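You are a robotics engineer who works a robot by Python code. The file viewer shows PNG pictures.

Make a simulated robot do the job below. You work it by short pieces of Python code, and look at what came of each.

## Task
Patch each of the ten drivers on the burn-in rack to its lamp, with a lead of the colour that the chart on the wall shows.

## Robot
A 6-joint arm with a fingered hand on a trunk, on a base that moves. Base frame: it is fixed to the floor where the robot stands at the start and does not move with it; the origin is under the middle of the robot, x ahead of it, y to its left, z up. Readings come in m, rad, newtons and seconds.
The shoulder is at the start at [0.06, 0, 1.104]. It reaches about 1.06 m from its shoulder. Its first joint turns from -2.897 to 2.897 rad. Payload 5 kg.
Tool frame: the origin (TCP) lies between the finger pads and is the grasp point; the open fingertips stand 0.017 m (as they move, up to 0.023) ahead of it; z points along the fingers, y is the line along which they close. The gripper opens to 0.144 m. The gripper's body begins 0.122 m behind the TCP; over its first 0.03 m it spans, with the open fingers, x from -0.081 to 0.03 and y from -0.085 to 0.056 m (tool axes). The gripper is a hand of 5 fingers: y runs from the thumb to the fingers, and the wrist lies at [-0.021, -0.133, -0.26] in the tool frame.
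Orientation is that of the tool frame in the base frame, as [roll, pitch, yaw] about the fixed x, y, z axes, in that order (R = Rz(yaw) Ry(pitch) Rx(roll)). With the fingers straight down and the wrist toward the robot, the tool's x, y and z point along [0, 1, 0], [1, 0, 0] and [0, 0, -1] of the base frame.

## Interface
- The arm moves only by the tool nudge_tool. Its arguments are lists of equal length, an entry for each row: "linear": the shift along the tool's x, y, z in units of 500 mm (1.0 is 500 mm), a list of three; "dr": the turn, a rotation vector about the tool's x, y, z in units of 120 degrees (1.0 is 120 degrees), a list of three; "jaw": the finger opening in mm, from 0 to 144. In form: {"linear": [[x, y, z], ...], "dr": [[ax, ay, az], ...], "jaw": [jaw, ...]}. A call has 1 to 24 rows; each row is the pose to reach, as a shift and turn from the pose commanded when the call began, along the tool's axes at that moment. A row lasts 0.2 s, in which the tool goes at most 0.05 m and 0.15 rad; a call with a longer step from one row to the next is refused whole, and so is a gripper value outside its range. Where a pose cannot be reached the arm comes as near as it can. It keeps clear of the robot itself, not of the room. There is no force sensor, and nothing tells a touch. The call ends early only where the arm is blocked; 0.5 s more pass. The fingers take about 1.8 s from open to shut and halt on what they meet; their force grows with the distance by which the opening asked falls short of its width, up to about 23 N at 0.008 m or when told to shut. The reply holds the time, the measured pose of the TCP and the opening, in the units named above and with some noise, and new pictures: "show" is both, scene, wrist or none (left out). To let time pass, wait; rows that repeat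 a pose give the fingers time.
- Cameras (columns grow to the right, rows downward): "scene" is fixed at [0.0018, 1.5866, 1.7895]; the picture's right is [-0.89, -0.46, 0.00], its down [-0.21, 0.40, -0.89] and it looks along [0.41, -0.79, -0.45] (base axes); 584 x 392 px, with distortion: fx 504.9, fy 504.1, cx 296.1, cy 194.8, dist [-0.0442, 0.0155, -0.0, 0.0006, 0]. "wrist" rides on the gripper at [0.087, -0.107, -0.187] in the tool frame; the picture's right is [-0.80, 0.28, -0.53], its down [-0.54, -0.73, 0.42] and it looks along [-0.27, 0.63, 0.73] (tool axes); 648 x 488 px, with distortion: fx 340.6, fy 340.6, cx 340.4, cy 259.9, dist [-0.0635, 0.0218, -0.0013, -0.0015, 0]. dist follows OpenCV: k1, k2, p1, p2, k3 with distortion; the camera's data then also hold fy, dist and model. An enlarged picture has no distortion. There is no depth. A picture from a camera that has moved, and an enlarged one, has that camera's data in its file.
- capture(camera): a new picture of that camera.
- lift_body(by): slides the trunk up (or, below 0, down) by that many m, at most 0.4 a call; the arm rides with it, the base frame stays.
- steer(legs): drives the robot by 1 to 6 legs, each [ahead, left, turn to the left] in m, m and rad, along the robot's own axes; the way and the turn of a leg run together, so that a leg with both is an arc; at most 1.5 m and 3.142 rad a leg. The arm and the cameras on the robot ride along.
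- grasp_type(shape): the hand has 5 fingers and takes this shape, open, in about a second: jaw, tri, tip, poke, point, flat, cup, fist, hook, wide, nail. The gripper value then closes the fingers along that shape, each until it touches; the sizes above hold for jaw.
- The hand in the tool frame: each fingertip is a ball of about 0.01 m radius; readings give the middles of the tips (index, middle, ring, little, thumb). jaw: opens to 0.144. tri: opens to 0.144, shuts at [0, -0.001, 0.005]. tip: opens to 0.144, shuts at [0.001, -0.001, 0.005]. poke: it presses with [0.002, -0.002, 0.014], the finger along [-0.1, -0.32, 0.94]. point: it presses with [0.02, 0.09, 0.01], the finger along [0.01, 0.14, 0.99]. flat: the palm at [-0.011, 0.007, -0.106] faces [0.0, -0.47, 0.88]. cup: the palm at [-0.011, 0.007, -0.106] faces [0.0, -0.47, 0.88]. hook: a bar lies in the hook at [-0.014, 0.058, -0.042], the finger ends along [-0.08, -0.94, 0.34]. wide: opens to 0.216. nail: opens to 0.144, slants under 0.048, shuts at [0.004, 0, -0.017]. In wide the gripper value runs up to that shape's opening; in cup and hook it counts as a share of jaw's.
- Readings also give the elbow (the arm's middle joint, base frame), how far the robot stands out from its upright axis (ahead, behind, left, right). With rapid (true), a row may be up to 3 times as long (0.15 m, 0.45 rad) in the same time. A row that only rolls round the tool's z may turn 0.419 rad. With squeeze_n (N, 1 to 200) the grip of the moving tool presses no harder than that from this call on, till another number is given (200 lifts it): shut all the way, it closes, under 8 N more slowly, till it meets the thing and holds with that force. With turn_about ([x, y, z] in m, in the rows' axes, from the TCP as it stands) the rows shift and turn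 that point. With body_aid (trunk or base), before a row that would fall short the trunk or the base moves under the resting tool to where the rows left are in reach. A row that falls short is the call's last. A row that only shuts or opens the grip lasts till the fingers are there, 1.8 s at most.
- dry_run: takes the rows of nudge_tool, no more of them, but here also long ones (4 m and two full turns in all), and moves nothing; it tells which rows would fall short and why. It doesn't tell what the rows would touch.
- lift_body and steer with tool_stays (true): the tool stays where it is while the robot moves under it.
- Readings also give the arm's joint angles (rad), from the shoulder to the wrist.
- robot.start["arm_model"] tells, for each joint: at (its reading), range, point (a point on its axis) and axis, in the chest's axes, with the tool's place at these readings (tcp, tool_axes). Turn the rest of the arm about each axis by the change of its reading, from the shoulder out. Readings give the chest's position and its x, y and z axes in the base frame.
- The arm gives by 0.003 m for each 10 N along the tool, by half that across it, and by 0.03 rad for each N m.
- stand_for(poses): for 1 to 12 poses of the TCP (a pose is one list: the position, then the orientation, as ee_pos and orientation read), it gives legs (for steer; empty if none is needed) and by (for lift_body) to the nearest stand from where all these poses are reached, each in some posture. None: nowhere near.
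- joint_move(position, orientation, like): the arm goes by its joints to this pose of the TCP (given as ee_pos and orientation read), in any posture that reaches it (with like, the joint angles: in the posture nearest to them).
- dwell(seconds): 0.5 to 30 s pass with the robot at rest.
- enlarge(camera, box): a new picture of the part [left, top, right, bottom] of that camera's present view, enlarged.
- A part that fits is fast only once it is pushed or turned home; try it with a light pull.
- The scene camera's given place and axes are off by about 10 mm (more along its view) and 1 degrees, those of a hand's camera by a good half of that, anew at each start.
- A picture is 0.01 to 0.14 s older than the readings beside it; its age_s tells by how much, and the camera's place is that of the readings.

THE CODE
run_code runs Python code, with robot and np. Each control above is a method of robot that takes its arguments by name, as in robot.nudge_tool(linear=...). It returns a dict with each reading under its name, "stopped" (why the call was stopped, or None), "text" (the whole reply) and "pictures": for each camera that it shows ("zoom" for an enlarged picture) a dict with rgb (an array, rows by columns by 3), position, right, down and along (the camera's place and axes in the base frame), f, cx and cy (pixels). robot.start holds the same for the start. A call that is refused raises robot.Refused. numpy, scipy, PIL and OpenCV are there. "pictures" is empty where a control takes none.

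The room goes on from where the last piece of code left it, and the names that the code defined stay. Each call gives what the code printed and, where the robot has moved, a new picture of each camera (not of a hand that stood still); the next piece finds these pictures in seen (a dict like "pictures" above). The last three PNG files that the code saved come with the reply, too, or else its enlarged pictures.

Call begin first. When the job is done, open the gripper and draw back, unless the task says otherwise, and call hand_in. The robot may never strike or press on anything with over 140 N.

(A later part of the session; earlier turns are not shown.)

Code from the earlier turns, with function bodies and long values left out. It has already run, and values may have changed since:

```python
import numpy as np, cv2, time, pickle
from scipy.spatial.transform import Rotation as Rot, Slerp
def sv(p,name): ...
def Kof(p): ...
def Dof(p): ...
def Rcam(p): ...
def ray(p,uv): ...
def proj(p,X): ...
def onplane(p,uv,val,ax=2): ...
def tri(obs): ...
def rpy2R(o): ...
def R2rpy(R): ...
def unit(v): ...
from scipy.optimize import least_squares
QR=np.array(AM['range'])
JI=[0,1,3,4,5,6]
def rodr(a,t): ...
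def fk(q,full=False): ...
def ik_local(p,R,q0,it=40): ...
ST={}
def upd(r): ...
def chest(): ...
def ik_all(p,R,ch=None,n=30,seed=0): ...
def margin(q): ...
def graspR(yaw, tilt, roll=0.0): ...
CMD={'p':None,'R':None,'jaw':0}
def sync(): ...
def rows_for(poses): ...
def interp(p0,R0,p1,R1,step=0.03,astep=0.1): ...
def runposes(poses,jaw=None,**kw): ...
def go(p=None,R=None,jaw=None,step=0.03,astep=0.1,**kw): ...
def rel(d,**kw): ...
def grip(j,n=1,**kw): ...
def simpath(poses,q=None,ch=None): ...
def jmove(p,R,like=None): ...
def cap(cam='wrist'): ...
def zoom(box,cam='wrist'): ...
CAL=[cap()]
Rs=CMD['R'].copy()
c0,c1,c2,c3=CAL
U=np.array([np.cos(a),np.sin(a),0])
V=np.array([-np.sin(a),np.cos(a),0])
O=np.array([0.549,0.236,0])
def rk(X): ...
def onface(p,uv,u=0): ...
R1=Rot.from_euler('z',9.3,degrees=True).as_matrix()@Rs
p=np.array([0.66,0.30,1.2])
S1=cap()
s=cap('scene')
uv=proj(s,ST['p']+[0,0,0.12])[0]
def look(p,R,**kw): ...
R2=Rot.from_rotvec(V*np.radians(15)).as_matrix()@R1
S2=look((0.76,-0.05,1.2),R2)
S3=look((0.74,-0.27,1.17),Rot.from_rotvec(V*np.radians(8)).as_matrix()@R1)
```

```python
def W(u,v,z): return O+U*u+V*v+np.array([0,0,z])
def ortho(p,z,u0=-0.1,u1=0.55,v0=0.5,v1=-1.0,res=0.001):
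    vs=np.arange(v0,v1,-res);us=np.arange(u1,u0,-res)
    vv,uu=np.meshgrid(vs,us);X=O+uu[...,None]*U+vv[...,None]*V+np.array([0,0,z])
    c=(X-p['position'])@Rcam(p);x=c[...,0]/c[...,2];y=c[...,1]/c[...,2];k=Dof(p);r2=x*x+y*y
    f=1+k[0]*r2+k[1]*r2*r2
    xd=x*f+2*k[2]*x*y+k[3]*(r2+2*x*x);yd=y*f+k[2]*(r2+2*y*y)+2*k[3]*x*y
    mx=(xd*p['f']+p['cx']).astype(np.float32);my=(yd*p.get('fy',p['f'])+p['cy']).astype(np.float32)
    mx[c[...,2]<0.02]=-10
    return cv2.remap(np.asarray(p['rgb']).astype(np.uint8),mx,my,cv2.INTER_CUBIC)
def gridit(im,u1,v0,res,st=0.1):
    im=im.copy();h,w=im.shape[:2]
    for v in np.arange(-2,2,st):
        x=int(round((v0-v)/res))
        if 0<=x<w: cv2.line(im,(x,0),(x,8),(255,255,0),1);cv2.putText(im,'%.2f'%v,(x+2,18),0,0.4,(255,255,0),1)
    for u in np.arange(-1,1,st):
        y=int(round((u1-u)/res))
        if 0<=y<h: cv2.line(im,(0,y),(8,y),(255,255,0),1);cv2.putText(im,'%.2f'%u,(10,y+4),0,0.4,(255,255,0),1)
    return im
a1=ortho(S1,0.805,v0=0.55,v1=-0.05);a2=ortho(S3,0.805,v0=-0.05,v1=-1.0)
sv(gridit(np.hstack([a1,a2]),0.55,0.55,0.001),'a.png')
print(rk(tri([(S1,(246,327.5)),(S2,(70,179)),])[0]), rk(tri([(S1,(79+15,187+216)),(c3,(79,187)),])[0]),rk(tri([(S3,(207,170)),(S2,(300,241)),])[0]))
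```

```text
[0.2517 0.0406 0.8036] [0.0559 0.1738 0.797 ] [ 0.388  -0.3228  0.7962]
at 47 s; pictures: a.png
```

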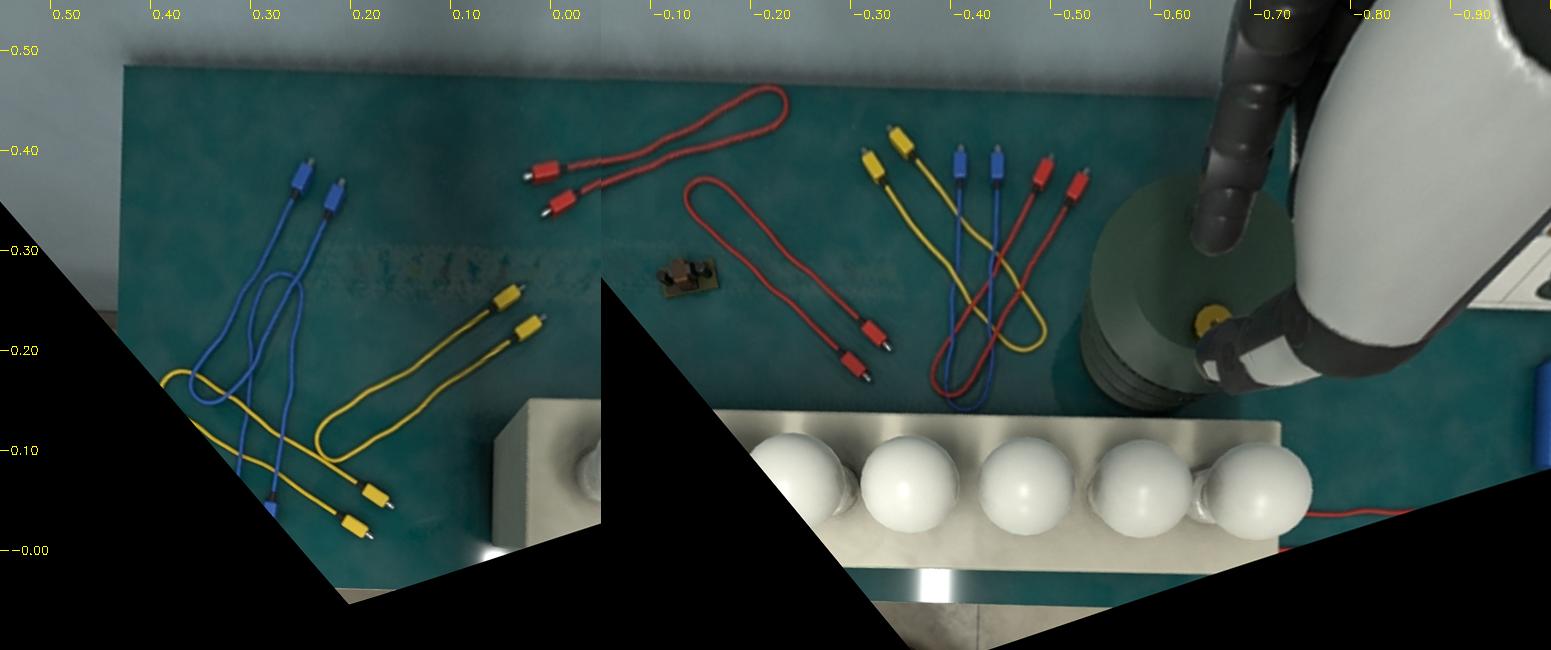

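```python
for c in CAL+[S2,S3]:
    print(c['tR'].T@(c['position']-c['tp']), Rot.from_matrix(c['tR'].T@Rcam(c)).as_rotvec())
lib3=r'''
def W(u,v,z): return O+U*u+V*v+np.array([0,0,z])
def rk(X):
    X=np.array(X)-O;return np.stack([X@U,X@V,X[...,2]],-1)
ZT=0.795
HS=np.array([[0,0.02,0.0,0.011],[0.005,0.04,-0.04,0.014],[0.008,0.045,-0.085,0.018],[0,-0.02,0,0.011],[0,-0.04,-0.03,0.014],[0.0,-0.045,-0.07,0.022],[0.005,-0.04,-0.11,0.028],
 [-0.014,0.025,-0.04,0.013],[-0.038,0.02,-0.05,0.013],[-0.062,0.012,-0.062,0.013],[-0.068,0.035,-0.1,0.016],[-0.03,0.04,-0.09,0.02],[-0.05,-0.01,-0.085,0.014],
 [-0.025,0.0,-0.125,0.045],[-0.022,-0.04,-0.16,0.042],[-0.021,-0.08,-0.195,0.04],[0.087,-0.107,-0.187,0.03],[0.04,-0.09,-0.19,0.025],[-0.021,-0.133,-0.26,0.06]])
def boxes():
    return dict(table=([-0.05,-1.4,ZT-0.07],[0.5,0.44,ZT]),rack=([0,-0.65,ZT],[0.115,0.052,0.972]),bulbs=([0.022,-0.63,0.97],[0.092,0.035,1.085]),
      wall=([0.485,-3,0],[1,3,3]),green=([0.13,-0.68,ZT],[0.31,-0.50,0.96]),card=([0.2,-1.1,ZT],[0.5,-0.70,1.08]),pcb=([0.25,-0.17,ZT],[0.3,-0.1,ZT+0.025]),
      legL=([-0.04,0.33,0],[0.03,0.42,ZT]),trays=([-0.03,-1.3,ZT],[0.25,-0.95,ZT+0.04]))
def clear(q,ch=None,skip_tips=False,detail=False):
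    c,C=ch or chest();p,R,pts,axs=fk(q,True);p=c+C@p;R=C@R;pts=c+pts@C.T
    S=[np.c_[p+HS[:,:3]@R.T,HS[:,3]]]
    if skip_tips: S[0]=np.delete(S[0],[0,3],0)
    for a,b,r in[(1,2,0.075),(2,3,0.07),(3,4,0.06),(4,5,0.06)]:
        t=np.linspace(0,1,6)[:,None];S.append(np.c_[pts[a]+(pts[b]-pts[a])*t,np.full(6,r)])
    S=np.vstack(S);X=rk(S[:,:3]);best=(9,'',0)
    for n,(lo,hi) in boxes().items():
        lo=np.array(lo);hi=np.array(hi)
        dd=np.maximum(lo-X,X-hi);d=np.linalg.norm(np.maximum(dd,0),axis=1)+np.minimum(dd.max(1),0)-S[:,3];k=d.argmin()
        if d[k]<best[0]:best=(round(float(d[k]),4),n,int(k))
    return best
def check(poses,q=None,ch=None,skip_tips=False):
    ch=ch or chest();c,C=ch;q=ST['q'] if q is None else q;worst=0;jump=0;mg=9;cl=(9,);sing=9
    for p,R in poses:
        q2,e=ik_local(C.T@(p-c),C.T@R,q);worst=max(worst,e);jump=max(jump,np.abs(q2-q).max());q=q2;mg=min(mg,margin(q));cl=min(cl,clear(q,ch,skip_tips))
        if e>5e-3:break
    return dict(q=q,err=round(float(worst),4),jump=round(float(jump),2),margin=round(float(mg),2),clear=cl)
def sgo(p=None,R=None,minc=0.02,skip_tips=False,**kw):
    p=CMD['p'] if p is None else np.array(p,float);R=CMD['R'] if R is None else R
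    s=check(interp(CMD['p'],CMD['R'],p,R,0.02,0.07),skip_tips=skip_tips)
    assert s['err']<1e-3 and s['jump']<0.4 and s['clear'][0]>minc,s
    return go(p,R,**kw)
def settle(t=0.7): return upd(robot.dwell(seconds=t))
def look(p,R=None,**kw):
    sgo(p,R,**kw);settle();return cap()
'''
open('lib3.py','w').write(lib3);exec(lib3)
YAW=9.3
q=ST['q'];p0,R0=CMD['p'],CMD['R']
for p,R in [(W(-0.12,-0.45,1.15),R1),(W(-0.1,-0.45,1.02),graspR(YAW+45,10)),(W(-0.1,-0.45,0.95),graspR(YAW,30)),(W(-0.1,-0.2,0.95),graspR(YAW,30)),(W(-0.1,0,0.95),graspR(YAW,30))]:
    s=check(interp(p0,R0,p,R,0.02,0.07),q);print(s);q=s['q'];p0,R0=p,R
```

```text
[ 0.0868 -0.108  -0.1877] [-0.6111  0.8015  2.4828]
[ 0.0877 -0.1082 -0.1876] [-0.6133  0.8032  2.4823]
[ 0.0883 -0.1083 -0.1873] [-0.6102  0.8052  2.4806]
[ 0.0859 -0.1072 -0.187 ] [-0.6115  0.803   2.4809]
[ 0.0872 -0.1062 -0.1858] [-0.6111  0.8021  2.4812]
[ 0.0882 -0.106  -0.1866] [-0.6143  0.7994  2.4796]
[ 0.0856 -0.1074 -0.1868] [-0.6082  0.8009  2.4858]
{'q': array([ 0.7085, -0.0995,  0.    ,  1.8836,  0.2647,  1.1609, -1.4204]), 'err': 0.0, 'jump': 0.17, 'margin': 0.68, 'clear': (0.0632, 'bulbs', 0)}
{'q': array([ 0.5646, -0.0968,  0.    ,  2.2323,  0.1926,  0.4172, -0.2324]), 'err': 0.0, 'jump': 0.15, 'margin': 0.33, 'clear': (0.0792, 'bulbs', 2)}
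{'q': array([ 0.3752, -0.0369,  0.    ,  2.4953, -1.8851,  0.3766,  2.7924]), 'err': 0.0, 'jump': 0.46, 'margin': 0.07, 'clear': (0.0822, 'rack', 0)}
{'q': array([ 0.1402, -0.1235,  0.    ,  2.5656, -1.7147,  0.5479,  2.7129]), 'err': 0.0146, 'jump': 0.06, 'margin': 0.0, 'clear': (0.0798, 'rack', 3)}
{'q': array([-0.9791,  0.1599,  0.    ,  2.2585, -1.2643,  1.3576,  2.7402]), 'err': 0.0, 'jump': 0.68, 'margin': 0.0, 'clear': (0.089, 'rack', 0)}
at 47 s; pictures: none, as the robot has not moved
```

```python
sgo(W(-0.12,-0.45,1.17),R1); sgo(W(-0.1,-0.45,1.02),graspR(YAW+45,10))
def rep():
    c=cap();cc,C=chest();p,R=fk(ST['q'])
    print(ST['t'],'meas-cmd',(ST['p']-CMD['p'])*1e3,Rot.from_matrix(ST['R']@CMD['R'].T).as_rotvec()*1e3,'cam in cmd',CMD['R'].T@(c['position']-CMD['p'])*1e3,Rot.from_matrix(CMD['R'].T@Rcam(c)).as_rotvec(),'fk',(cc+C@p-CMD['p'])*1e3)
    return c
np.set_printoptions(precision=4,linewidth=250)
rep()
for i in range(4): settle(0.5); c=rep()
for d in [(0,0.002,0),(0,0.002,0),(0,0,0.002),(0,0,-0.002),(0,-0.004,0)]:
    rel(d);settle(1);c=rep()
```

```text
51.7 meas-cmd [-0.9361  0.1455 -0.1   ] [ 5.5894 -3.3049 -1.609 ] cam in cmd [  86.8761 -106.3983 -188.0713] [-0.6056  0.8009  2.4889] fk [ 0.3452  2.4021 -0.1521]
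52.2 meas-cmd [-1.0361 -0.0545  0.2   ] [ 0.851  -1.3299  0.1829] cam in cmd [  85.795  -107.7789 -187.6527] [-0.609   0.7989  2.4829] fk [-0.2222  2.1686 -0.0173]
52.7 meas-cmd [-1.0361 -0.0545  0.2   ] [ 0.851  -1.3299  0.1829] cam in cmd [  85.795  -107.7789 -187.6527] [-0.6091  0.7989  2.4827] fk [-0.2222  2.1686 -0.0173]
53.2 meas-cmd [-1.0361 -0.1545  0.2   ] [ 0.851  -1.3299  0.1829] cam in cmd [  85.715  -107.7205 -187.6668] [-0.609   0.7989  2.4828] fk [-0.2222  2.1686 -0.0173]
53.7 meas-cmd [-1.0361 -0.1545  0.2   ] [ 0.851  -1.3299  0.1829] cam in cmd [  85.715  -107.7205 -187.6668] [-0.6091  0.7989  2.4827] fk [-0.2222  2.1686 -0.0173]
55.4 meas-cmd [-0.5361  2.0455  0.5   ] [ 0.851  -1.3299  0.1829] cam in cmd [  87.1377 -108.3294 -186.9083] [-0.6067  0.8007  2.4833] fk [-1.0349  2.8504 -0.1858]
57.0 meas-cmd [-1.9361  2.1455  0.4   ] [ 0.851  -1.3299  0.1829] cam in cmd [  86.4338 -107.7813 -186.3216] [-0.6107  0.7998  2.484 ] fk [-0.8362  1.8659 -1.2173]
58.4 meas-cmd [-0.4361  1.3455  0.3   ] [ 0.851  -1.3299  0.1829] cam in cmd [  86.9398 -107.6544 -187.2478] [-0.6087  0.8029  2.4846] fk [-0.357   1.6052 -0.6562]
60.0 meas-cmd [-0.2361  1.3455  0.7   ] [ 0.851  -1.3299  0.1829] cam in cmd [  86.46   -108.0376 -185.4031] [-0.6086  0.8014  2.4823] fk [-0.236   2.5953 -0.8397]
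61.5 meas-cmd [0.2639 1.7455 1.1   ] [ 0.851  -1.3299  0.1829] cam in cmd [  88.6652 -107.5426 -188.0605] [-0.6104  0.8013  2.4839] fk [ 0.2271  3.2463 -0.1162]
at 62 s; pictures: scene, wrist
```

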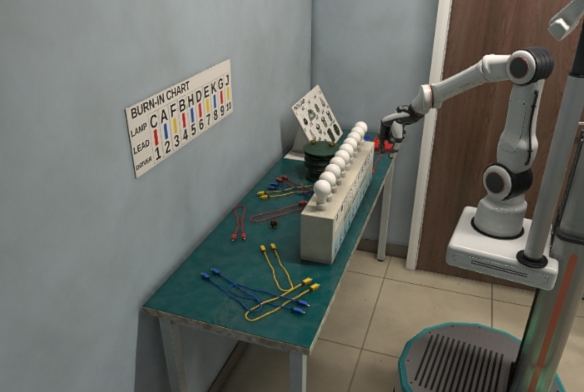

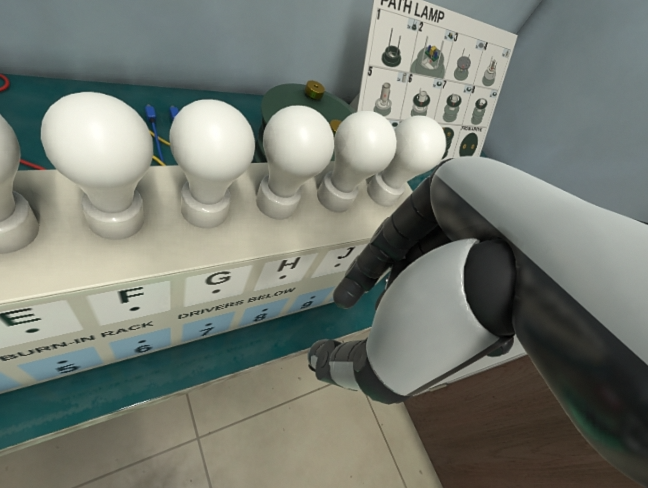

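```python
def chest_at(u,v,h,hd=0): return W(u,v,h),Rot.from_euler('z',YAW+hd,degrees=True).as_matrix()
PL=dict(B1a=(0.37,0.25,-28),B1b=(0.355,0.215,-25),B2a=(0.03,0.28,175),Y1a=(0.055,0.175,-122),Y2a=(0.254,0.043,-55),Y2b=(0.222,0.021,-55),R1a=(0.379,0.006,100),R1b=(0.347,-0.013,118),R2a=(0.217,-0.325,-138),Y3a=(0.386,-0.323,30),B3a=(0.386,-0.41,0),R3a=(0.376,-0.493,-25),R4=(0.03,-0.70,80))
t0=time.time()
for n,(u,v,yw) in PL.items():
    print(n)
    for (bu,bv) in [(-0.48,0.15),(-0.48,-0.15),(-0.48,-0.45),(-0.6,-0.3)]:
        ch=chest_at(bu,bv,1.17)
        s=ik_all(W(u,v,0.808),graspR(YAW+yw,32),ch,n=10)
        print('   ',bu,bv,[(q[JI].round(1).tolist(),round(float(margin(q)),2),clear(q,ch,True)[:2]) for q in s if clear(q,ch,True)[0]>-0.05])
print(time.time()-t0)
```

```text
B1a
    -0.48 0.15 []
    -0.48 -0.15 []
    -0.48 -0.45 []
    -0.6 -0.3 []
B1b
    -0.48 0.15 [([-0.3, 1.4, 0.6, 2.8, -1.6, 0.2], 0.07, (0.0197, 'table')), ([-0.3, 1.4, 0.6, -1.3, 1.6, 2.4], 0.6, (0.0197, 'table'))]
    -0.48 -0.15 []
    -0.48 -0.45 []
    -0.6 -0.3 []
B2a
    -0.48 0.15 [([0.0, 1.0, 1.5, 0.3, 1.5, -2.2], 0.79, (0.0197, 'table')), ([0.0, 1.0, 1.5, -2.0, -1.5, 1.8], 0.87, (0.0197, 'table'))]
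    -0.48 -0.15 [([-0.4, 1.2, 1.2, 0.6, 1.3, -1.8], 0.91, (0.0061, 'bulbs'))]
    -0.48 -0.45 []
    -0.6 -0.3 []
Y1a
    -0.48 0.15 [([-0.1, 1.2, 1.1, -0.6, 2.1, -3.0], 0.03, (0.0197, 'table')), ([-0.1, 1.2, 1.1, -2.4, -2.1, 1.5], 0.47, (0.0197, 'table'))]
    -0.48 -0.15 []
    -0.48 -0.45 []
    -0.6 -0.3 []
Y2a
    -0.48 0.15 [([-0.1, 1.3, 0.9, -1.2, 1.7, 2.6], 0.38, (0.0197, 'table'))]
    -0.48 -0.15 []
    -0.48 -0.45 []
    -0.6 -0.3 []
Y2b
    -0.48 0.15 [([-0.1, 1.2, 1.2, -1.2, 1.6, 2.7], 0.26, (0.0128, 'rack'))]
    -0.48 -0.15 []
    -0.48 -0.45 []
    -0.6 -0.3 []
R1a
    -0.48 0.15 []
    -0.48 -0.15 [([0.0, 1.3, 1.0, 1.0, 0.7, -1.1], 0.8, (0.0026, 'bulbs')), ([0.0, 1.3, 1.0, -1.8, -0.7, 2.4], 0.6, (0.0027, 'bulbs'))]
    -0.48 -0.45 [([-0.4, 1.6, 0.4, 0.5, 0.6, -0.2], 0.36, (-0.0436, 'bulbs'))]
    -0.6 -0.3 []
R1b
    -0.48 0.15 []
    -0.48 -0.15 [([0.1, 1.4, 0.7, 0.7, 1.1, -1.3], 0.67, (-0.0074, 'bulbs')), ([0.1, 1.4, 0.7, -1.8, -1.1, 2.5], 0.54, (-0.0074, 'bulbs'))]
    -0.48 -0.45 []
    -0.6 -0.3 []
R2a
    -0.48 0.15 []
    -0.48 -0.15 []
    -0.48 -0.45 []
    -0.6 -0.3 []
Y3a
    -0.48 0.15 []
    -0.48 -0.15 [([0.2, 1.1, 1.4, 1.0, -0.2, 0.1], 1.0, (-0.0307, 'bulbs'))]
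    -0.48 -0.45 [([-0.3, 1.1, 1.4, 1.7, -0.6, -0.1], 0.98, (-0.0319, 'bulbs')), ([-0.3, 1.1, 1.4, -1.7, 0.6, 2.7], 0.29, (-0.0319, 'bulbs'))]
    -0.6 -0.3 []
B3a
    -0.48 0.15 []
    -0.48 -0.15 [([0.2, 1.2, 1.2, 2.0, -0.6, -0.3], 0.89, (-0.0075, 'bulbs')), ([0.2, 1.2, 1.2, -1.5, 0.6, 2.5], 0.48, (-0.0074, 'bulbs'))]
    -0.48 -0.45 [([-0.3, 1.2, 1.1, 2.3, -1.0, -0.1], 0.57, (-0.0114, 'bulbs')), ([-0.3, 1.2, 1.1, -1.4, 1.0, 2.5], 0.46, (-0.0114, 'bulbs'))]
    -0.6 -0.3 []
R3a
    -0.48 0.15 []
    -0.48 -0.15 [([0.2, 1.4, 0.7, 2.4, -1.1, -0.3], 0.42, (-0.0183, 'green')), ([0.2, 1.4, 0.7, -1.3, 1.1, 2.3], 0.66, (-0.0183, 'green'))]
    -0.48 -0.45 [([-0.2, 1.4, 0.7, 2.7, -1.5, 0.1], 0.2, (-0.0183, 'green')), ([-0.2, 1.4, 0.7, -1.3, 1.5, 2.4], 0.61, (-0.0183, 'green'))]
    -0.6 -0.3 []
R4
    -0.48 0.15 []
    -0.48 -0.15 [([1.2, 1.5, 0.6, 0.4, 1.5, -1.6], 0.52, (0.0197, 'table'))]
    -0.48 -0.45 [([0.9, 0.8, 1.9, 1.2, 1.0, -2.0], 0.64, (0.0197, 'table')), ([0.9, 0.8, 1.9, -1.5, -1.0, 1.6], 0.64, (0.0197, 'table'))]
    -0.6 -0.3 [([0.9, 1.2, 1.1, 0.8, 1.1, -1.6], 0.87, (0.0197, 'table'))]
7.284835577011108
at 62 s; pictures: none, as the robot has not moved
```

```python
def hangR(dyaw,tilt):
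    # pin down; fingers point horizontally along dyaw (deg, base) and down by tilt
    t=np.radians(tilt);d=np.array([np.cos(np.radians(dyaw)),np.sin(np.radians(dyaw)),0]);zz=np.array([0,0,1.])
    z=np.cos(t)*d-np.sin(t)*zz;x=-np.sin(t)*d-np.cos(t)*zz
    return np.array([x,np.cross(z,x),z]).T
for bu,h in [(-0.68,1.1),(-0.62,0.85),(-0.68,0.85)]:
  for dv in [0.15,0,-0.15,-0.3]:
    ch=chest_at(bu,dv,h);print(bu,h,dv)
    for nm,p,R in [('lo',W(-0.015,0,0.84),graspR(YAW,33)),('back',W(-0.15,0,0.93),graspR(YAW,33)),('hang',W(-0.06,0,0.34),hangR(YAW-90,33))]:
        s=ik_all(p,R,ch,n=12);print('    ',nm,[(q[JI].round(1).tolist(),round(float(margin(q)),2),clear(q,ch,True)[:2]) for q in s])
sv(zoom([380,190,584,392],'scene'),'a.png')
s=cap('scene');print(proj(s,[[0.319,0,z] for z in (0,0.1,0.2,0.3)]))
```

```text
-0.68 1.1 0.15
     lo [([0.0, 0.5, 2.1, 1.6, -0.7, 0.3], 0.46, (0.0173, 'rack'))]
     back [([0.1, 0.0, 2.5, 1.7, -0.7, 0.1], 0.05, (0.1523, 'rack')), ([0.1, 0.0, 2.5, -1.8, 0.7, 2.9], 0.05, (0.1523, 'rack'))]
     hang []
-0.68 1.1 0
     lo [([-0.3, 0.6, 2.0, 2.0, -0.9, 0.3], 0.52, (0.0173, 'rack')), ([-0.3, 0.6, 2.0, -1.6, 0.9, 3.0], 0.03, (0.0173, 'rack'))]
     back [([-0.4, 0.1, 2.4, 2.2, -1.0, 0.3], 0.12, (0.1523, 'rack')), ([-0.4, 0.1, 2.4, -1.5, 1.0, 2.9], 0.12, (0.1523, 'rack'))]
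     hang []
-0.68 1.1 -0.15
     lo [([-0.6, 0.7, 1.8, 2.3, -1.1, 0.3], 0.52, (0.0173, 'rack')), ([-0.6, 0.7, 1.8, -1.4, 1.1, 2.8], 0.15, (0.0173, 'rack'))]
     back [([-0.7, 0.3, 2.2, 2.5, -1.3, 0.4], 0.35, (0.1523, 'rack')), ([-0.7, 0.3, 2.2, -1.3, 1.3, 2.8], 0.18, (0.1523, 'rack'))]
     hang []
-0.68 1.1 -0.3
     lo [([-0.8, 0.9, 1.5, 2.6, -1.4, 0.3], 0.24, (0.0173, 'rack')), ([-0.8, 0.9, 1.5, -1.3, 1.4, 2.7], 0.33, (0.0173, 'rack'))]
     back [([-0.9, 0.5, 1.8, 2.8, -1.5, 0.5], 0.1, (0.1523, 'rack')), ([-0.9, 0.5, 1.8, -1.3, 1.5, 2.7], 0.29, (0.1523, 'rack'))]
     hang []
-0.62 0.85 0.15
     lo [([0.0, -0.1, 2.2, -1.2, 0.9, 2.1], 0.41, (0.0173, 'rack')), ([0.0, -0.1, 2.2, 2.4, -0.9, -0.5], 0.41, (0.0173, 'rack'))]
     back [([0.1, -0.6, 2.3, -1.1, 1.1, 1.7], 0.25, (0.1523, 'rack')), ([0.1, -0.6, 2.3, 2.7, -1.1, -0.8], 0.2, (0.1523, 'rack'))]
     hang [([-0.2, 1.3, 1.9, 1.4, -1.4, -0.8], 0.67, (0.0609, 'table')), ([-0.2, 1.3, 1.9, -2.5, 1.4, 1.6], 0.31, (0.0609, 'table'))]
-0.62 0.85 0
     lo [([-0.3, -0.0, 2.1, -1.3, 1.2, 2.3], 0.47, (0.0173, 'rack')), ([-0.3, -0.0, 2.1, 2.5, -1.2, -0.2], 0.35, (0.0173, 'rack'))]
     back [([-0.5, -0.5, 2.3, -1.3, 1.6, 2.0], 0.32, (0.1523, 'rack')), ([-0.5, -0.5, 2.3, 2.8, -1.6, -0.2], 0.11, (0.1523, 'rack'))]
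     hang [([-0.5, 1.3, 1.8, 1.8, -1.3, -0.9], 0.76, (0.0914, 'table')), ([-0.5, 1.3, 1.8, -2.1, 1.3, 1.5], 0.74, (0.0914, 'table'))]
-0.62 0.85 -0.15
     lo [([-0.6, 0.2, 1.9, -1.3, 1.5, 2.3], 0.69, (0.0173, 'rack')), ([-0.6, 0.2, 1.9, 2.7, -1.5, 0.1], 0.17, (0.0173, 'rack'))]
     back [([-0.8, -0.2, 2.0, -1.4, 1.9, 2.1], 0.54, (0.1523, 'rack'))]
     hang [([-0.8, 1.4, 1.5, 2.1, -1.4, -1.1], 0.68, (0.1299, 'table')), ([-0.8, 1.4, 1.5, -1.8, 1.4, 1.2], 0.68, (0.1299, 'table'))]
-0.62 0.85 -0.3
     lo [([-0.8, 0.4, 1.5, -1.4, 1.8, 2.2], 0.75, (0.0173, 'rack'))]
     back [([-1.0, 0.2, 1.7, -1.5, 2.1, 2.1], 0.75, (0.1523, 'rack'))]
     hang [([-0.9, 1.6, 0.9, 2.5, -1.6, -1.4], 0.39, (0.1366, 'legL')), ([-0.9, 1.6, 0.9, -1.6, 1.6, 0.8], 0.48, (0.1365, 'legL'))]
-0.68 0.85 0.15
     lo [([0.0, 0.1, 2.0, -1.2, 0.9, 2.1], 0.59, (0.0173, 'rack')), ([0.0, 0.1, 2.0, 2.4, -0.9, -0.5], 0.47, (0.0173, 'rack'))]
     back [([0.1, -0.4, 2.2, -1.1, 1.1, 1.8], 0.38, (0.1523, 'rack')), ([0.1, -0.4, 2.2, 2.6, -1.1, -0.8], 0.25, (0.1523, 'rack'))]
     hang [([-0.1, 1.3, 1.7, 1.4, -1.3, -0.9], 0.75, (0.1002, 'table')), ([-0.1, 1.3, 1.7, -2.5, 1.3, 1.5], 0.38, (0.1002, 'table'))]
-0.68 0.85 0
     lo [([-0.3, 0.1, 1.9, -1.3, 1.2, 2.2], 0.65, (0.0173, 'rack')), ([-0.3, 0.1, 1.9, 2.5, -1.2, -0.3], 0.35, (0.0173, 'rack'))]
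     back [([-0.4, -0.3, 2.1, -1.3, 1.5, 2.0], 0.44, (0.1523, 'rack')), ([-0.4, -0.3, 2.1, 2.7, -1.5, -0.3], 0.17, (0.1523, 'rack'))]
     hang [([-0.5, 1.3, 1.6, 1.7, -1.3, -1.1], 0.72, (0.1239, 'table')), ([-0.5, 1.3, 1.6, -2.1, 1.3, 1.4], 0.72, (0.1239, 'table'))]
-0.68 0.85 -0.15
     lo [([-0.6, 0.3, 1.7, -1.3, 1.5, 2.2], 0.75, (0.0173, 'rack')), ([-0.6, 0.3, 1.7, 2.7, -1.5, -0.0], 0.19, (0.0173, 'rack'))]
     back [([-0.7, -0.1, 1.9, -1.4, 1.8, 2.1], 0.66, (0.1523, 'rack')), ([-0.7, -0.1, 1.9, 2.9, -1.8, 0.1], 0.0, (0.1523, 'rack'))]
     hang [([-0.7, 1.4, 1.3, 2.1, -1.4, -1.3], 0.63, (0.1366, 'legL')), ([-0.7, 1.4, 1.3, -1.8, 1.4, 1.1], 0.63, (0.1365, 'legL'))]
-0.68 0.85 -0.3
     lo [([-0.8, 0.5, 1.3, -1.4, 1.8, 2.2], 0.84, (0.0173, 'rack')), ([-0.8, 0.5, 1.3, 2.9, -1.8, 0.1], 0.0, (0.0172, 'rack'))]
     back [([-0.9, 0.2, 1.5, -1.5, 2.0, 2.1], 0.82, (0.1523, 'rack'))]
     hang [([-0.9, 1.7, 0.6, 2.5, -1.6, -1.5], 0.35, (0.1366, 'legL')), ([-0.9, 1.7, 0.6, -1.6, 1.6, 0.7], 0.35, (0.1365, 'legL'))]
[[399.3734 399.4817]
 [401.6283 383.1711]
 [403.9769 366.1165]
 [406.424  348.2693]]
at 62 s; pictures: a.png
```

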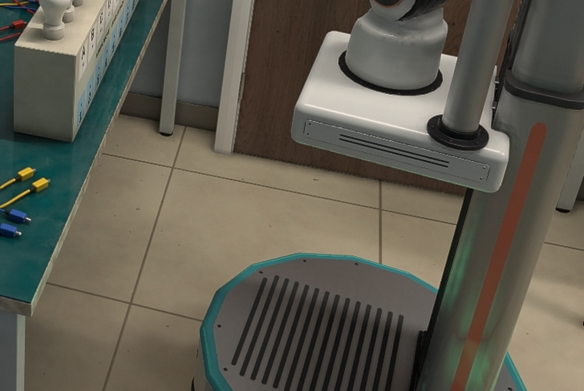

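```python
def basepose():
    x,y,h=ST['robot x, y, heading'];return rk([x,y,0])[:2],np.degrees(h)-YAW
def drive(u,v,hd=0,**kw):
    x,y,h=ST['robot x, y, heading'];t=W(u,v,0)[:2]-[x,y];dh=np.radians(YAW+hd)-h
    a=np.cos(h)*t[0]+np.sin(h)*t[1];l=-np.sin(h)*t[0]+np.cos(h)*t[1]
    if abs(dh)>0.01:   # arc: chord = leg rotated by dh/2, shortened
        k=(dh/2)/np.sin(dh/2);a,l=k*(np.cos(dh/2)*a+np.sin(dh/2)*l),k*(-np.sin(dh/2)*a+np.cos(dh/2)*l)
    r=upd(robot.steer(legs=[[float(a),float(l),float(dh)]],**kw))
    if r['stopped']: print(r['text'])
    settle(0.5);sync();return basepose()
def trunk(h,**kw):
    d=h-ST['chest position'][2]
    while abs(d)>0.003:
        s=float(np.clip(d,-0.4,0.4));r=upd(robot.lift_body(by=s,**kw));d-=s
        if r['stopped']: print(r['text']);break
    settle(0.5);sync()
sgo(W(-0.14,-0.45,1.05))
print(drive(-0.65,-0.33))
trunk(0.87,tool_stays=True)
print(rk(ST['p']),ST['q'],ST['chest position'],ST['trunk travel left (down, up)'])
p=W(-0.12,-0.25,0.97);R=graspR(YAW,33)
s=ik_all(p,R);print(s)
```

```text
(array([-0.6507, -0.3349]), np.float64(0.6694656352763229))
[-0.1657 -0.5584  1.0496] [ 0.637 -0.284  0.     1.756 -0.155  1.204 -0.328] [-0.039, -0.1998, 0.8721] [-0.279, 0.311]
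[array([-0.6027, -0.1922,  0.    ,  1.9807, -1.3663,  1.6962,  2.0308]), array([-0.6027, -0.1923,  0.    ,  1.9811,  2.8071, -1.696 , -0.0789])]
at 69 s; pictures: scene, wrist
```

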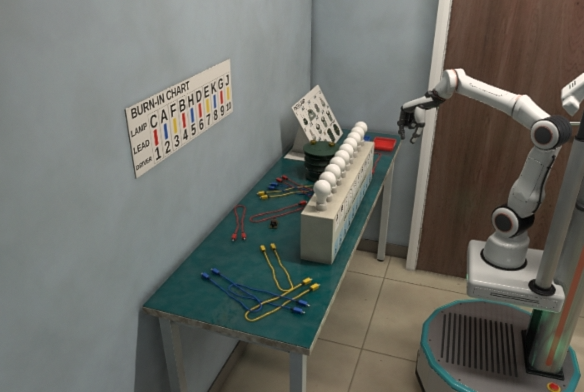

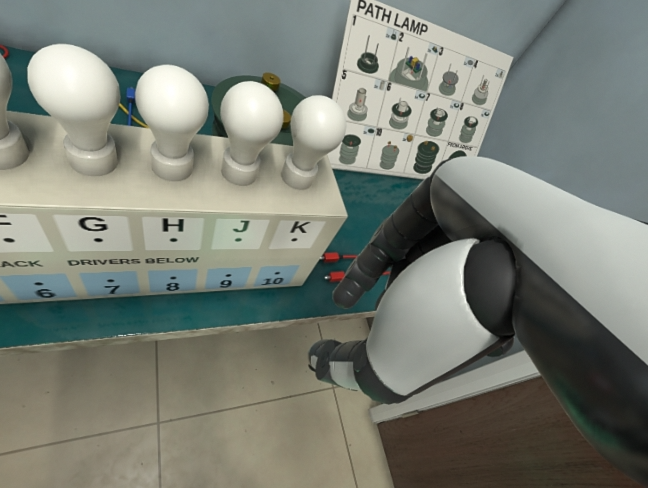

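```python
MT=np.array([0.0869,-0.1074,-0.187]);MR=Rot.from_rotvec([-0.6100,0.8012,2.4830]).as_matrix()
def camat(p,R,base=None):
    b=dict(base or CAL[0]);Rc=R@MR;b.update(position=p+R@MT,right=Rc[:,0],down=Rc[:,1],along=Rc[:,2]);return b
HM=np.array([(298,345),(328,285),(345,255),(430,152),(480,148),(648,215),(648,488),(600,488),(515,360),(385,412),(303,382)],np.int32)
PITCH=0.066;ZR=[0.84,0.925]
def holes(): return np.array([W(0,-PITCH*i,z) for z in ZR for i in range(10)])
def vis(c,X):
    uv=proj(c,X);d=X-c['position'];dist=np.linalg.norm(d,axis=1)
    ok=(d@Rcam(c)[:,2]>0.6*dist)&(uv[:,0]>10)&(uv[:,0]<638)&(uv[:,1]>10)&(uv[:,1]<478)&((d@U)/dist>0.3)&(dist<0.5)
    return ok&np.array([cv2.pointPolygonTest(HM,(float(a),float(b)),False)<0 for a,b in uv]),uv
jmove(CMD['p'],CMD['R'],ST['q'])
rs=np.random.RandomState(1);plan=[];q=ST['q'];p0,R0=CMD['p'],CMD['R'];t0=time.time()
while len(plan)<24 and time.time()-t0<100:
    p=W(rs.uniform(-0.2,-0.06),rs.uniform(-0.6,0.0),rs.uniform(0.82,1.02))
    R=graspR(YAW+rs.uniform(-20,110),rs.uniform(-10,65),rs.uniform(-40,40))
    ok,uv=vis(camat(p,R),holes())
    if ok.sum()<8 or np.linalg.norm(p-p0)>0.35: continue
    s=check(interp(p0,R0,p,R,0.03,0.1),q)
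    if s['err']<1e-3 and s['jump']<0.3 and s['margin']>0.2 and s['clear'][0]>0.04 and s['q'][5]>0.5:
        plan.append((p,R));q=s['q'];p0,R0=p,R
print(len(plan))
C2=[]
for p,R in plan:
    sgo(p,R);settle(1.0);c=cap();c['cp']=CMD['p'].copy();c['cR']=CMD['R'].copy();C2.append(c)
def mosaic(ims,nc,sc=0.5):
    ims=[cv2.resize(np.asarray(i['rgb'] if isinstance(i,dict) else i).astype(np.uint8),None,fx=sc,fy=sc,interpolation=cv2.INTER_AREA) for i in ims]
    h=max(i.shape[0] for i in ims);w=max(i.shape[1] for i in ims);nr=(len(ims)+nc-1)//nc;M=np.zeros((h*nr,w*nc,3),np.uint8)
    for k,i in enumerate(ims): M[k//nc*h:k//nc*h+i.shape[0],k%nc*w:k%nc*w+i.shape[1]]=i
    return M
sv(mosaic(C2,5),'a.png')
```

```text
24
!! stopped None 0.024865585716097132 0.16260272216021987
t: 94.8
ee_pos: [0.414, -0.0172, 1.005]
orientation: [-3.116, -0.167, 1.574]
finger_gap: 0.0288
shape: tip
fingertips: [[-0.0002, 0.0243, 0.0059], [-0.0136, -0.0065, -0.067], [-0.0348, -0.0103, -0.0794], [-0.051, -0.0106, -0.0887], [-0.0003, -0.0273, 0.0039]]
joint angles: [-0.208, -0.456, 0.0, 1.99, -0.414, 1.145, 0.145]
elbow: [-0.0941, -0.2325, 1.2073]
out of reach, approached as far as the arm can: row 14 (row 14: the arm would meet the robot's body; short by 0.011 m and 0.07 rad)
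joints allow a turn about the tool's z of: [1.92, 0.0]
trunk travel left (down, up): [-0.279, 0.311]
robot x, y, heading: [-0.039, -0.1996, 0.174]
stands out: [0.541, 0.319, 0.319, 0.319]
chest position: [-0.0407, -0.1995, 0.8716]
chest axes: [[0.9857, 0.1687, -0.0001], [-0.1687, 0.9857, -0.0005], [0.0, 0.0005, 1.0]]
Traceback (most recent call last):
  File "code17", line 24, in <module>
    sgo(p,R);settle(1.0);c=cap();c['cp']=CMD['p'].copy();c['cR']=CMD['R'].copy();C2.append(c)
    ~~~^^^^^
RuntimeError: move fell short
at 95 s; pictures: scene, wrist
```

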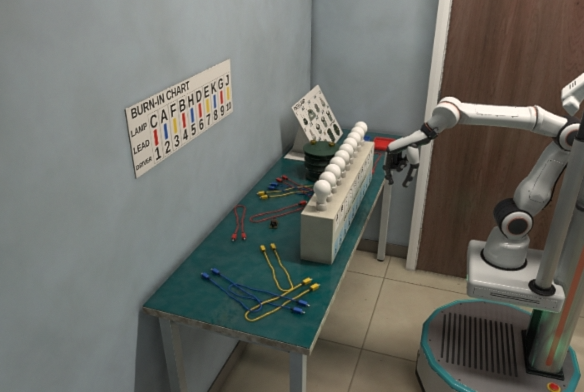

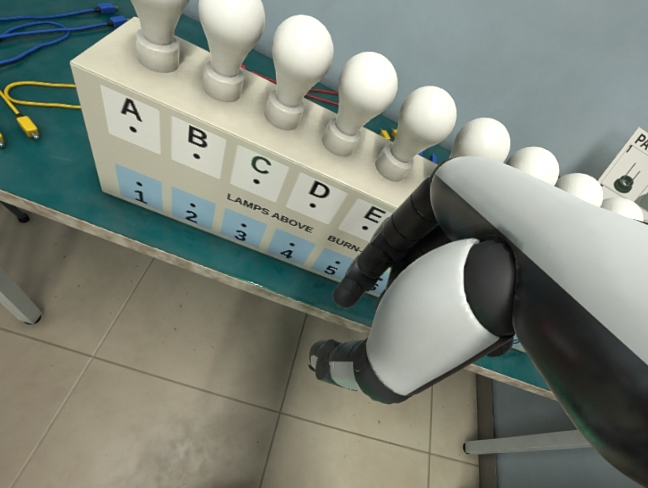

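```python
print(len(C2))
def margin(q): return min(np.min(np.minimum(q-QR[:,0],QR[:,1]-q)[JI]),q[1]+0.45)
go(CMD['p']+U*0.04);jmove(CMD['p'],CMD['R'],ST['q']);print(ST['q'])
rs=np.random.RandomState(2);plan=[];q=ST['q'];p0,R0=CMD['p'],CMD['R'];t0=time.time()
while len(plan)<26-len(C2) and time.time()-t0<100:
    p=W(rs.uniform(-0.2,-0.06),rs.uniform(-0.6,0.0),rs.uniform(0.82,1.02))
    R=graspR(YAW+rs.uniform(-20,110),rs.uniform(-10,65),rs.uniform(-40,40))
    ok,uv=vis(camat(p,R),holes())
    if ok.sum()<8 or np.linalg.norm(p-p0)>0.35: continue
    s=check(interp(p0,R0,p,R,0.03,0.1),q)
    if s['err']<1e-3 and s['jump']<0.3 and s['margin']>(0.17 if plan else 0.05) and margin(s['q'])>0.2 and s['clear'][0]>0.04 and s['q'][5]>0.5:
        plan.append((p,R));q=s['q'];p0,R0=p,R
print(len(plan))
for p,R in plan:
    sgo(p,R);settle(1.0);c=cap();c['cp']=CMD['p'].copy();c['cR']=CMD['R'].copy();C2.append(c)
def mosaic(ims,nc,sc=0.5):
    ims=[cv2.resize(np.asarray(i['rgb'] if isinstance(i,dict) else i).astype(np.uint8),None,fx=sc,fy=sc,interpolation=cv2.INTER_AREA) for i in ims]
    h=max(i.shape[0] for i in ims);w=max(i.shape[1] for i in ims);nr=(len(ims)+nc-1)//nc;M=np.zeros((h*nr,w*nc,3),np.uint8)
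    for k,i in enumerate(ims): M[k//nc*h:k//nc*h+i.shape[0],k%nc*w:k%nc*w+i.shape[1]]=i
    return M
def mark(c,uvs,col=(255,0,0),r=5):
    im=np.asarray(c['rgb'] if isinstance(c,dict) else c).astype(np.uint8).copy()
    for a,b in uvs:
        if np.isfinite(a) and abs(a)<5000 and abs(b)<5000: cv2.circle(im,(int(round(a*8)),int(round(b*8))),r*8,col,1,cv2.LINE_AA,3)
    return im
sv(mosaic([mark(c,vis(c,holes())[1][vis(c,holes())[0]]) for c in C2],5),'a.png')
```

```text
6
[-0.182 -0.344  0.     1.904 -0.387  1.108  0.134]
20
at 165 s; pictures: scene, wrist, a.png
```

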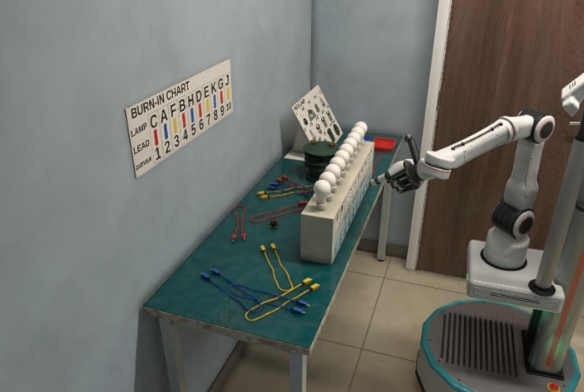

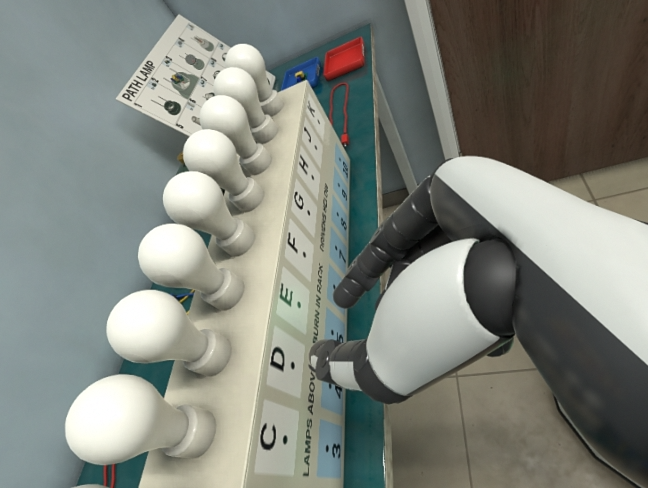

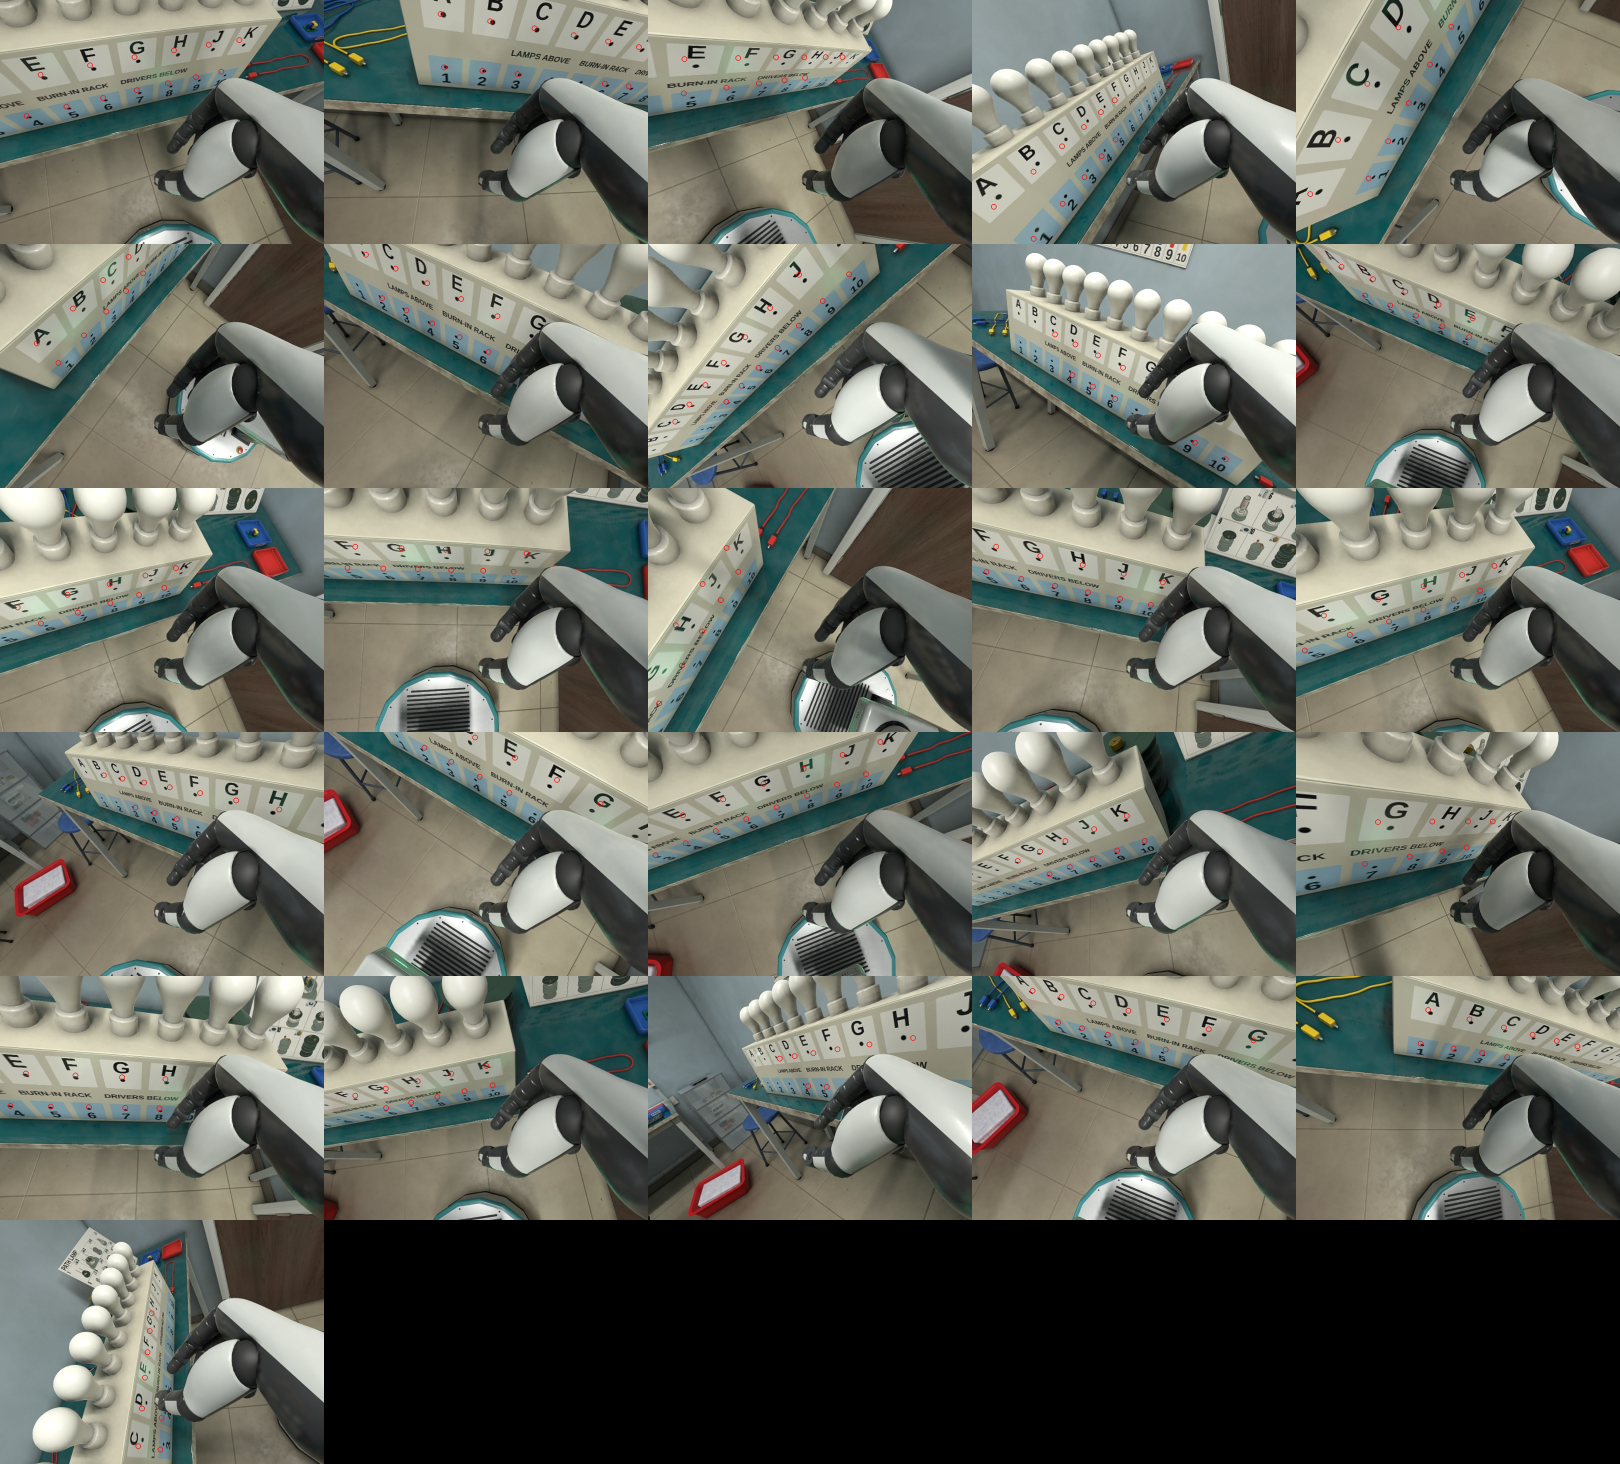

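```python
lib4=r'''
def projf(p,X):
    c=(X-p['position'])@Rcam(p);x=c[...,0]/c[...,2];y=c[...,1]/c[...,2];k=Dof(p);r2=x*x+y*y
    f=1+k[0]*r2+k[1]*r2*r2
    xd=x*f+2*k[2]*x*y+k[3]*(r2+2*x*x);yd=y*f+k[2]*(r2+2*y*y)+2*k[3]*x*y
    return np.stack([xd*p['f']+p['cx'],yd*p.get('fy',p['f'])+p['cy']],-1)
def patch(c,X0,ex,ey,half,res):
    g=np.arange(-half,half+res/2,res);a,b=np.meshgrid(g,g);X=X0+a[...,None]*ex+b[...,None]*ey
    uv=projf(c,X).astype(np.float32)
    return cv2.remap(np.asarray(c['rgb']).astype(np.uint8),uv[...,0],uv[...,1],cv2.INTER_CUBIC,borderMode=cv2.BORDER_CONSTANT),g
ZZ=np.array([0,0,1.])
def findhole(c,X0,half=0.02,res=0.00025,rad=0.0034):
    im,g=patch(c,X0,-V,-ZZ,half+0.006,res);gr=im.astype(np.float32).mean(2)
    bg=np.percentile(gr,75);m=(gr<0.6*bg).astype(np.uint8)
    n,lab,st,ce=cv2.connectedComponentsWithStats(m);best=None
    for k in range(1,n):
        x,y,w,h,ar=st[k];A=ar*res*res/(np.pi*rad*rad)
        if x==0 or y==0 or x+w>=len(g) or y+h>=len(g) or not 0.4<A<1.7: continue
        if max(w,h)*res>0.0115 or ar/(w*h)<0.58: continue
        d=np.hypot(np.interp(ce[k][0],range(len(g)),g),np.interp(ce[k][1],range(len(g)),g))
        if d<half and (best is None or d<best[0]): best=(d,k,A)
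    if best is None: return None
    mk=cv2.dilate((lab==best[1]).astype(np.uint8),np.ones((7,7),np.uint8))>0
    ring=(cv2.dilate(mk.astype(np.uint8),np.ones((5,5),np.uint8))>0)&~mk;b=np.median(gr[ring]);lo=gr[mk].min()
    w=np.clip((b-0.15*(b-lo)-gr)/(0.7*(b-lo)),0,1)*mk
    a=(w.sum(0)@g)/w.sum();bb=(w.sum(1)@g)/w.sum();X=X0-V*a-ZZ*bb
    return projf(c,X),np.sqrt(w.sum()*res*res/np.pi)*2
def setpose(c,p,Rc):
    b=dict(c);b.update(position=np.array(p),right=Rc[:,0],down=Rc[:,1],along=Rc[:,2]);return b
'''
open('lib4.py','w').write(lib4);exec(lib4)
def setrack(x):
    global O,U,V,YAW,PITCH,ZR
    O=np.array([x[0],x[1],0]);YAW=np.degrees(x[2]);U=np.array([np.cos(x[2]),np.sin(x[2]),0]);V=np.array([-U[1],U[0],0]);ZR=[x[3],x[3]+x[4]];PITCH=x[5]
MT0,MR0=MT.copy(),MR.copy()
def model(x,c,src):
    mt=MT0+x[6:9];mr=MR0@Rot.from_rotvec(x[9:12]).as_matrix()
    if src=='cmd':p,R=c['cp'],c['cR']
    elif src=='meas':p,R=c['tp'],c['tR']
    else: R=Rcam(c)@MR0.T;p=c['position']-R@MT0
    return setpose(c,p+R@mt,R@mr)
x=np.r_[0.549,0.236,np.radians(9.3),0.84,0.085,0.066,np.zeros(6)]
for half in (0.016,0.008,0.004):
    setrack(x);obs=[]
    for c in C2:
        cc=model(x,c,'meas');H=holes();ok,_=vis(cc,H);o=[]
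        for i in np.where(ok)[0]:
            f=findhole(cc,H[i],half)
            if f is not None:o.append((i,f[0],f[1]))
        obs.append(o)
    def res(x,src):
        setrack(x);H=holes()
        return np.concatenate([(projf(model(x,c,src),H[[a[0] for a in o]])-np.array([a[1] for a in o])).ravel() for c,o in zip(C2,obs) if o])
    s=least_squares(res,x,args=('meas',),loss='soft_l1',x_scale=0.001);x=s.x;print(half,sum(map(len,obs)),x,np.median(np.abs(s.fun)))
for src in('cmd','meas','cam'):
    s=least_squares(res,x,args=(src,),loss='soft_l1',x_scale=0.001);print(src,s.x,np.std(s.fun))
print(np.percentile([a[2] for o in obs for a in o],[10,50,90]))
```

```text
0.016 132 [ 0.5385  0.2352  0.1452  0.8481  0.084   0.0658  0.0013 -0.0098 -0.0068 -0.0061  0.0007 -0.0038] 0.6043539135079357
0.008 260 [ 0.5388  0.2352  0.1449  0.848   0.0842  0.0659  0.0018 -0.0097 -0.0075 -0.0079  0.0017 -0.0037] 0.5666337335495939
0.004 250 [ 0.5388  0.2352  0.1447  0.848   0.0843  0.0659  0.0019 -0.0096 -0.0075 -0.0081  0.0019 -0.0033] 0.5519153057663715
cmd [ 0.5375  0.2354  0.1473  0.8481  0.0839  0.066  -0.0006 -0.01   -0.0076 -0.0042 -0.0027 -0.0053] 1.342864287192566
meas [ 0.5388  0.2352  0.1447  0.848   0.0843  0.0659  0.0019 -0.0096 -0.0075 -0.0081  0.0019 -0.0033] 0.8337197967882263
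cam [ 0.5381  0.2345  0.1461  0.8478  0.084   0.066   0.0002 -0.0107 -0.0073 -0.0037  0.0002 -0.005 ] 0.7649460389412785
[0.0059 0.0062 0.0068]
at 165 s; pictures: none, as the robot has not moved
```

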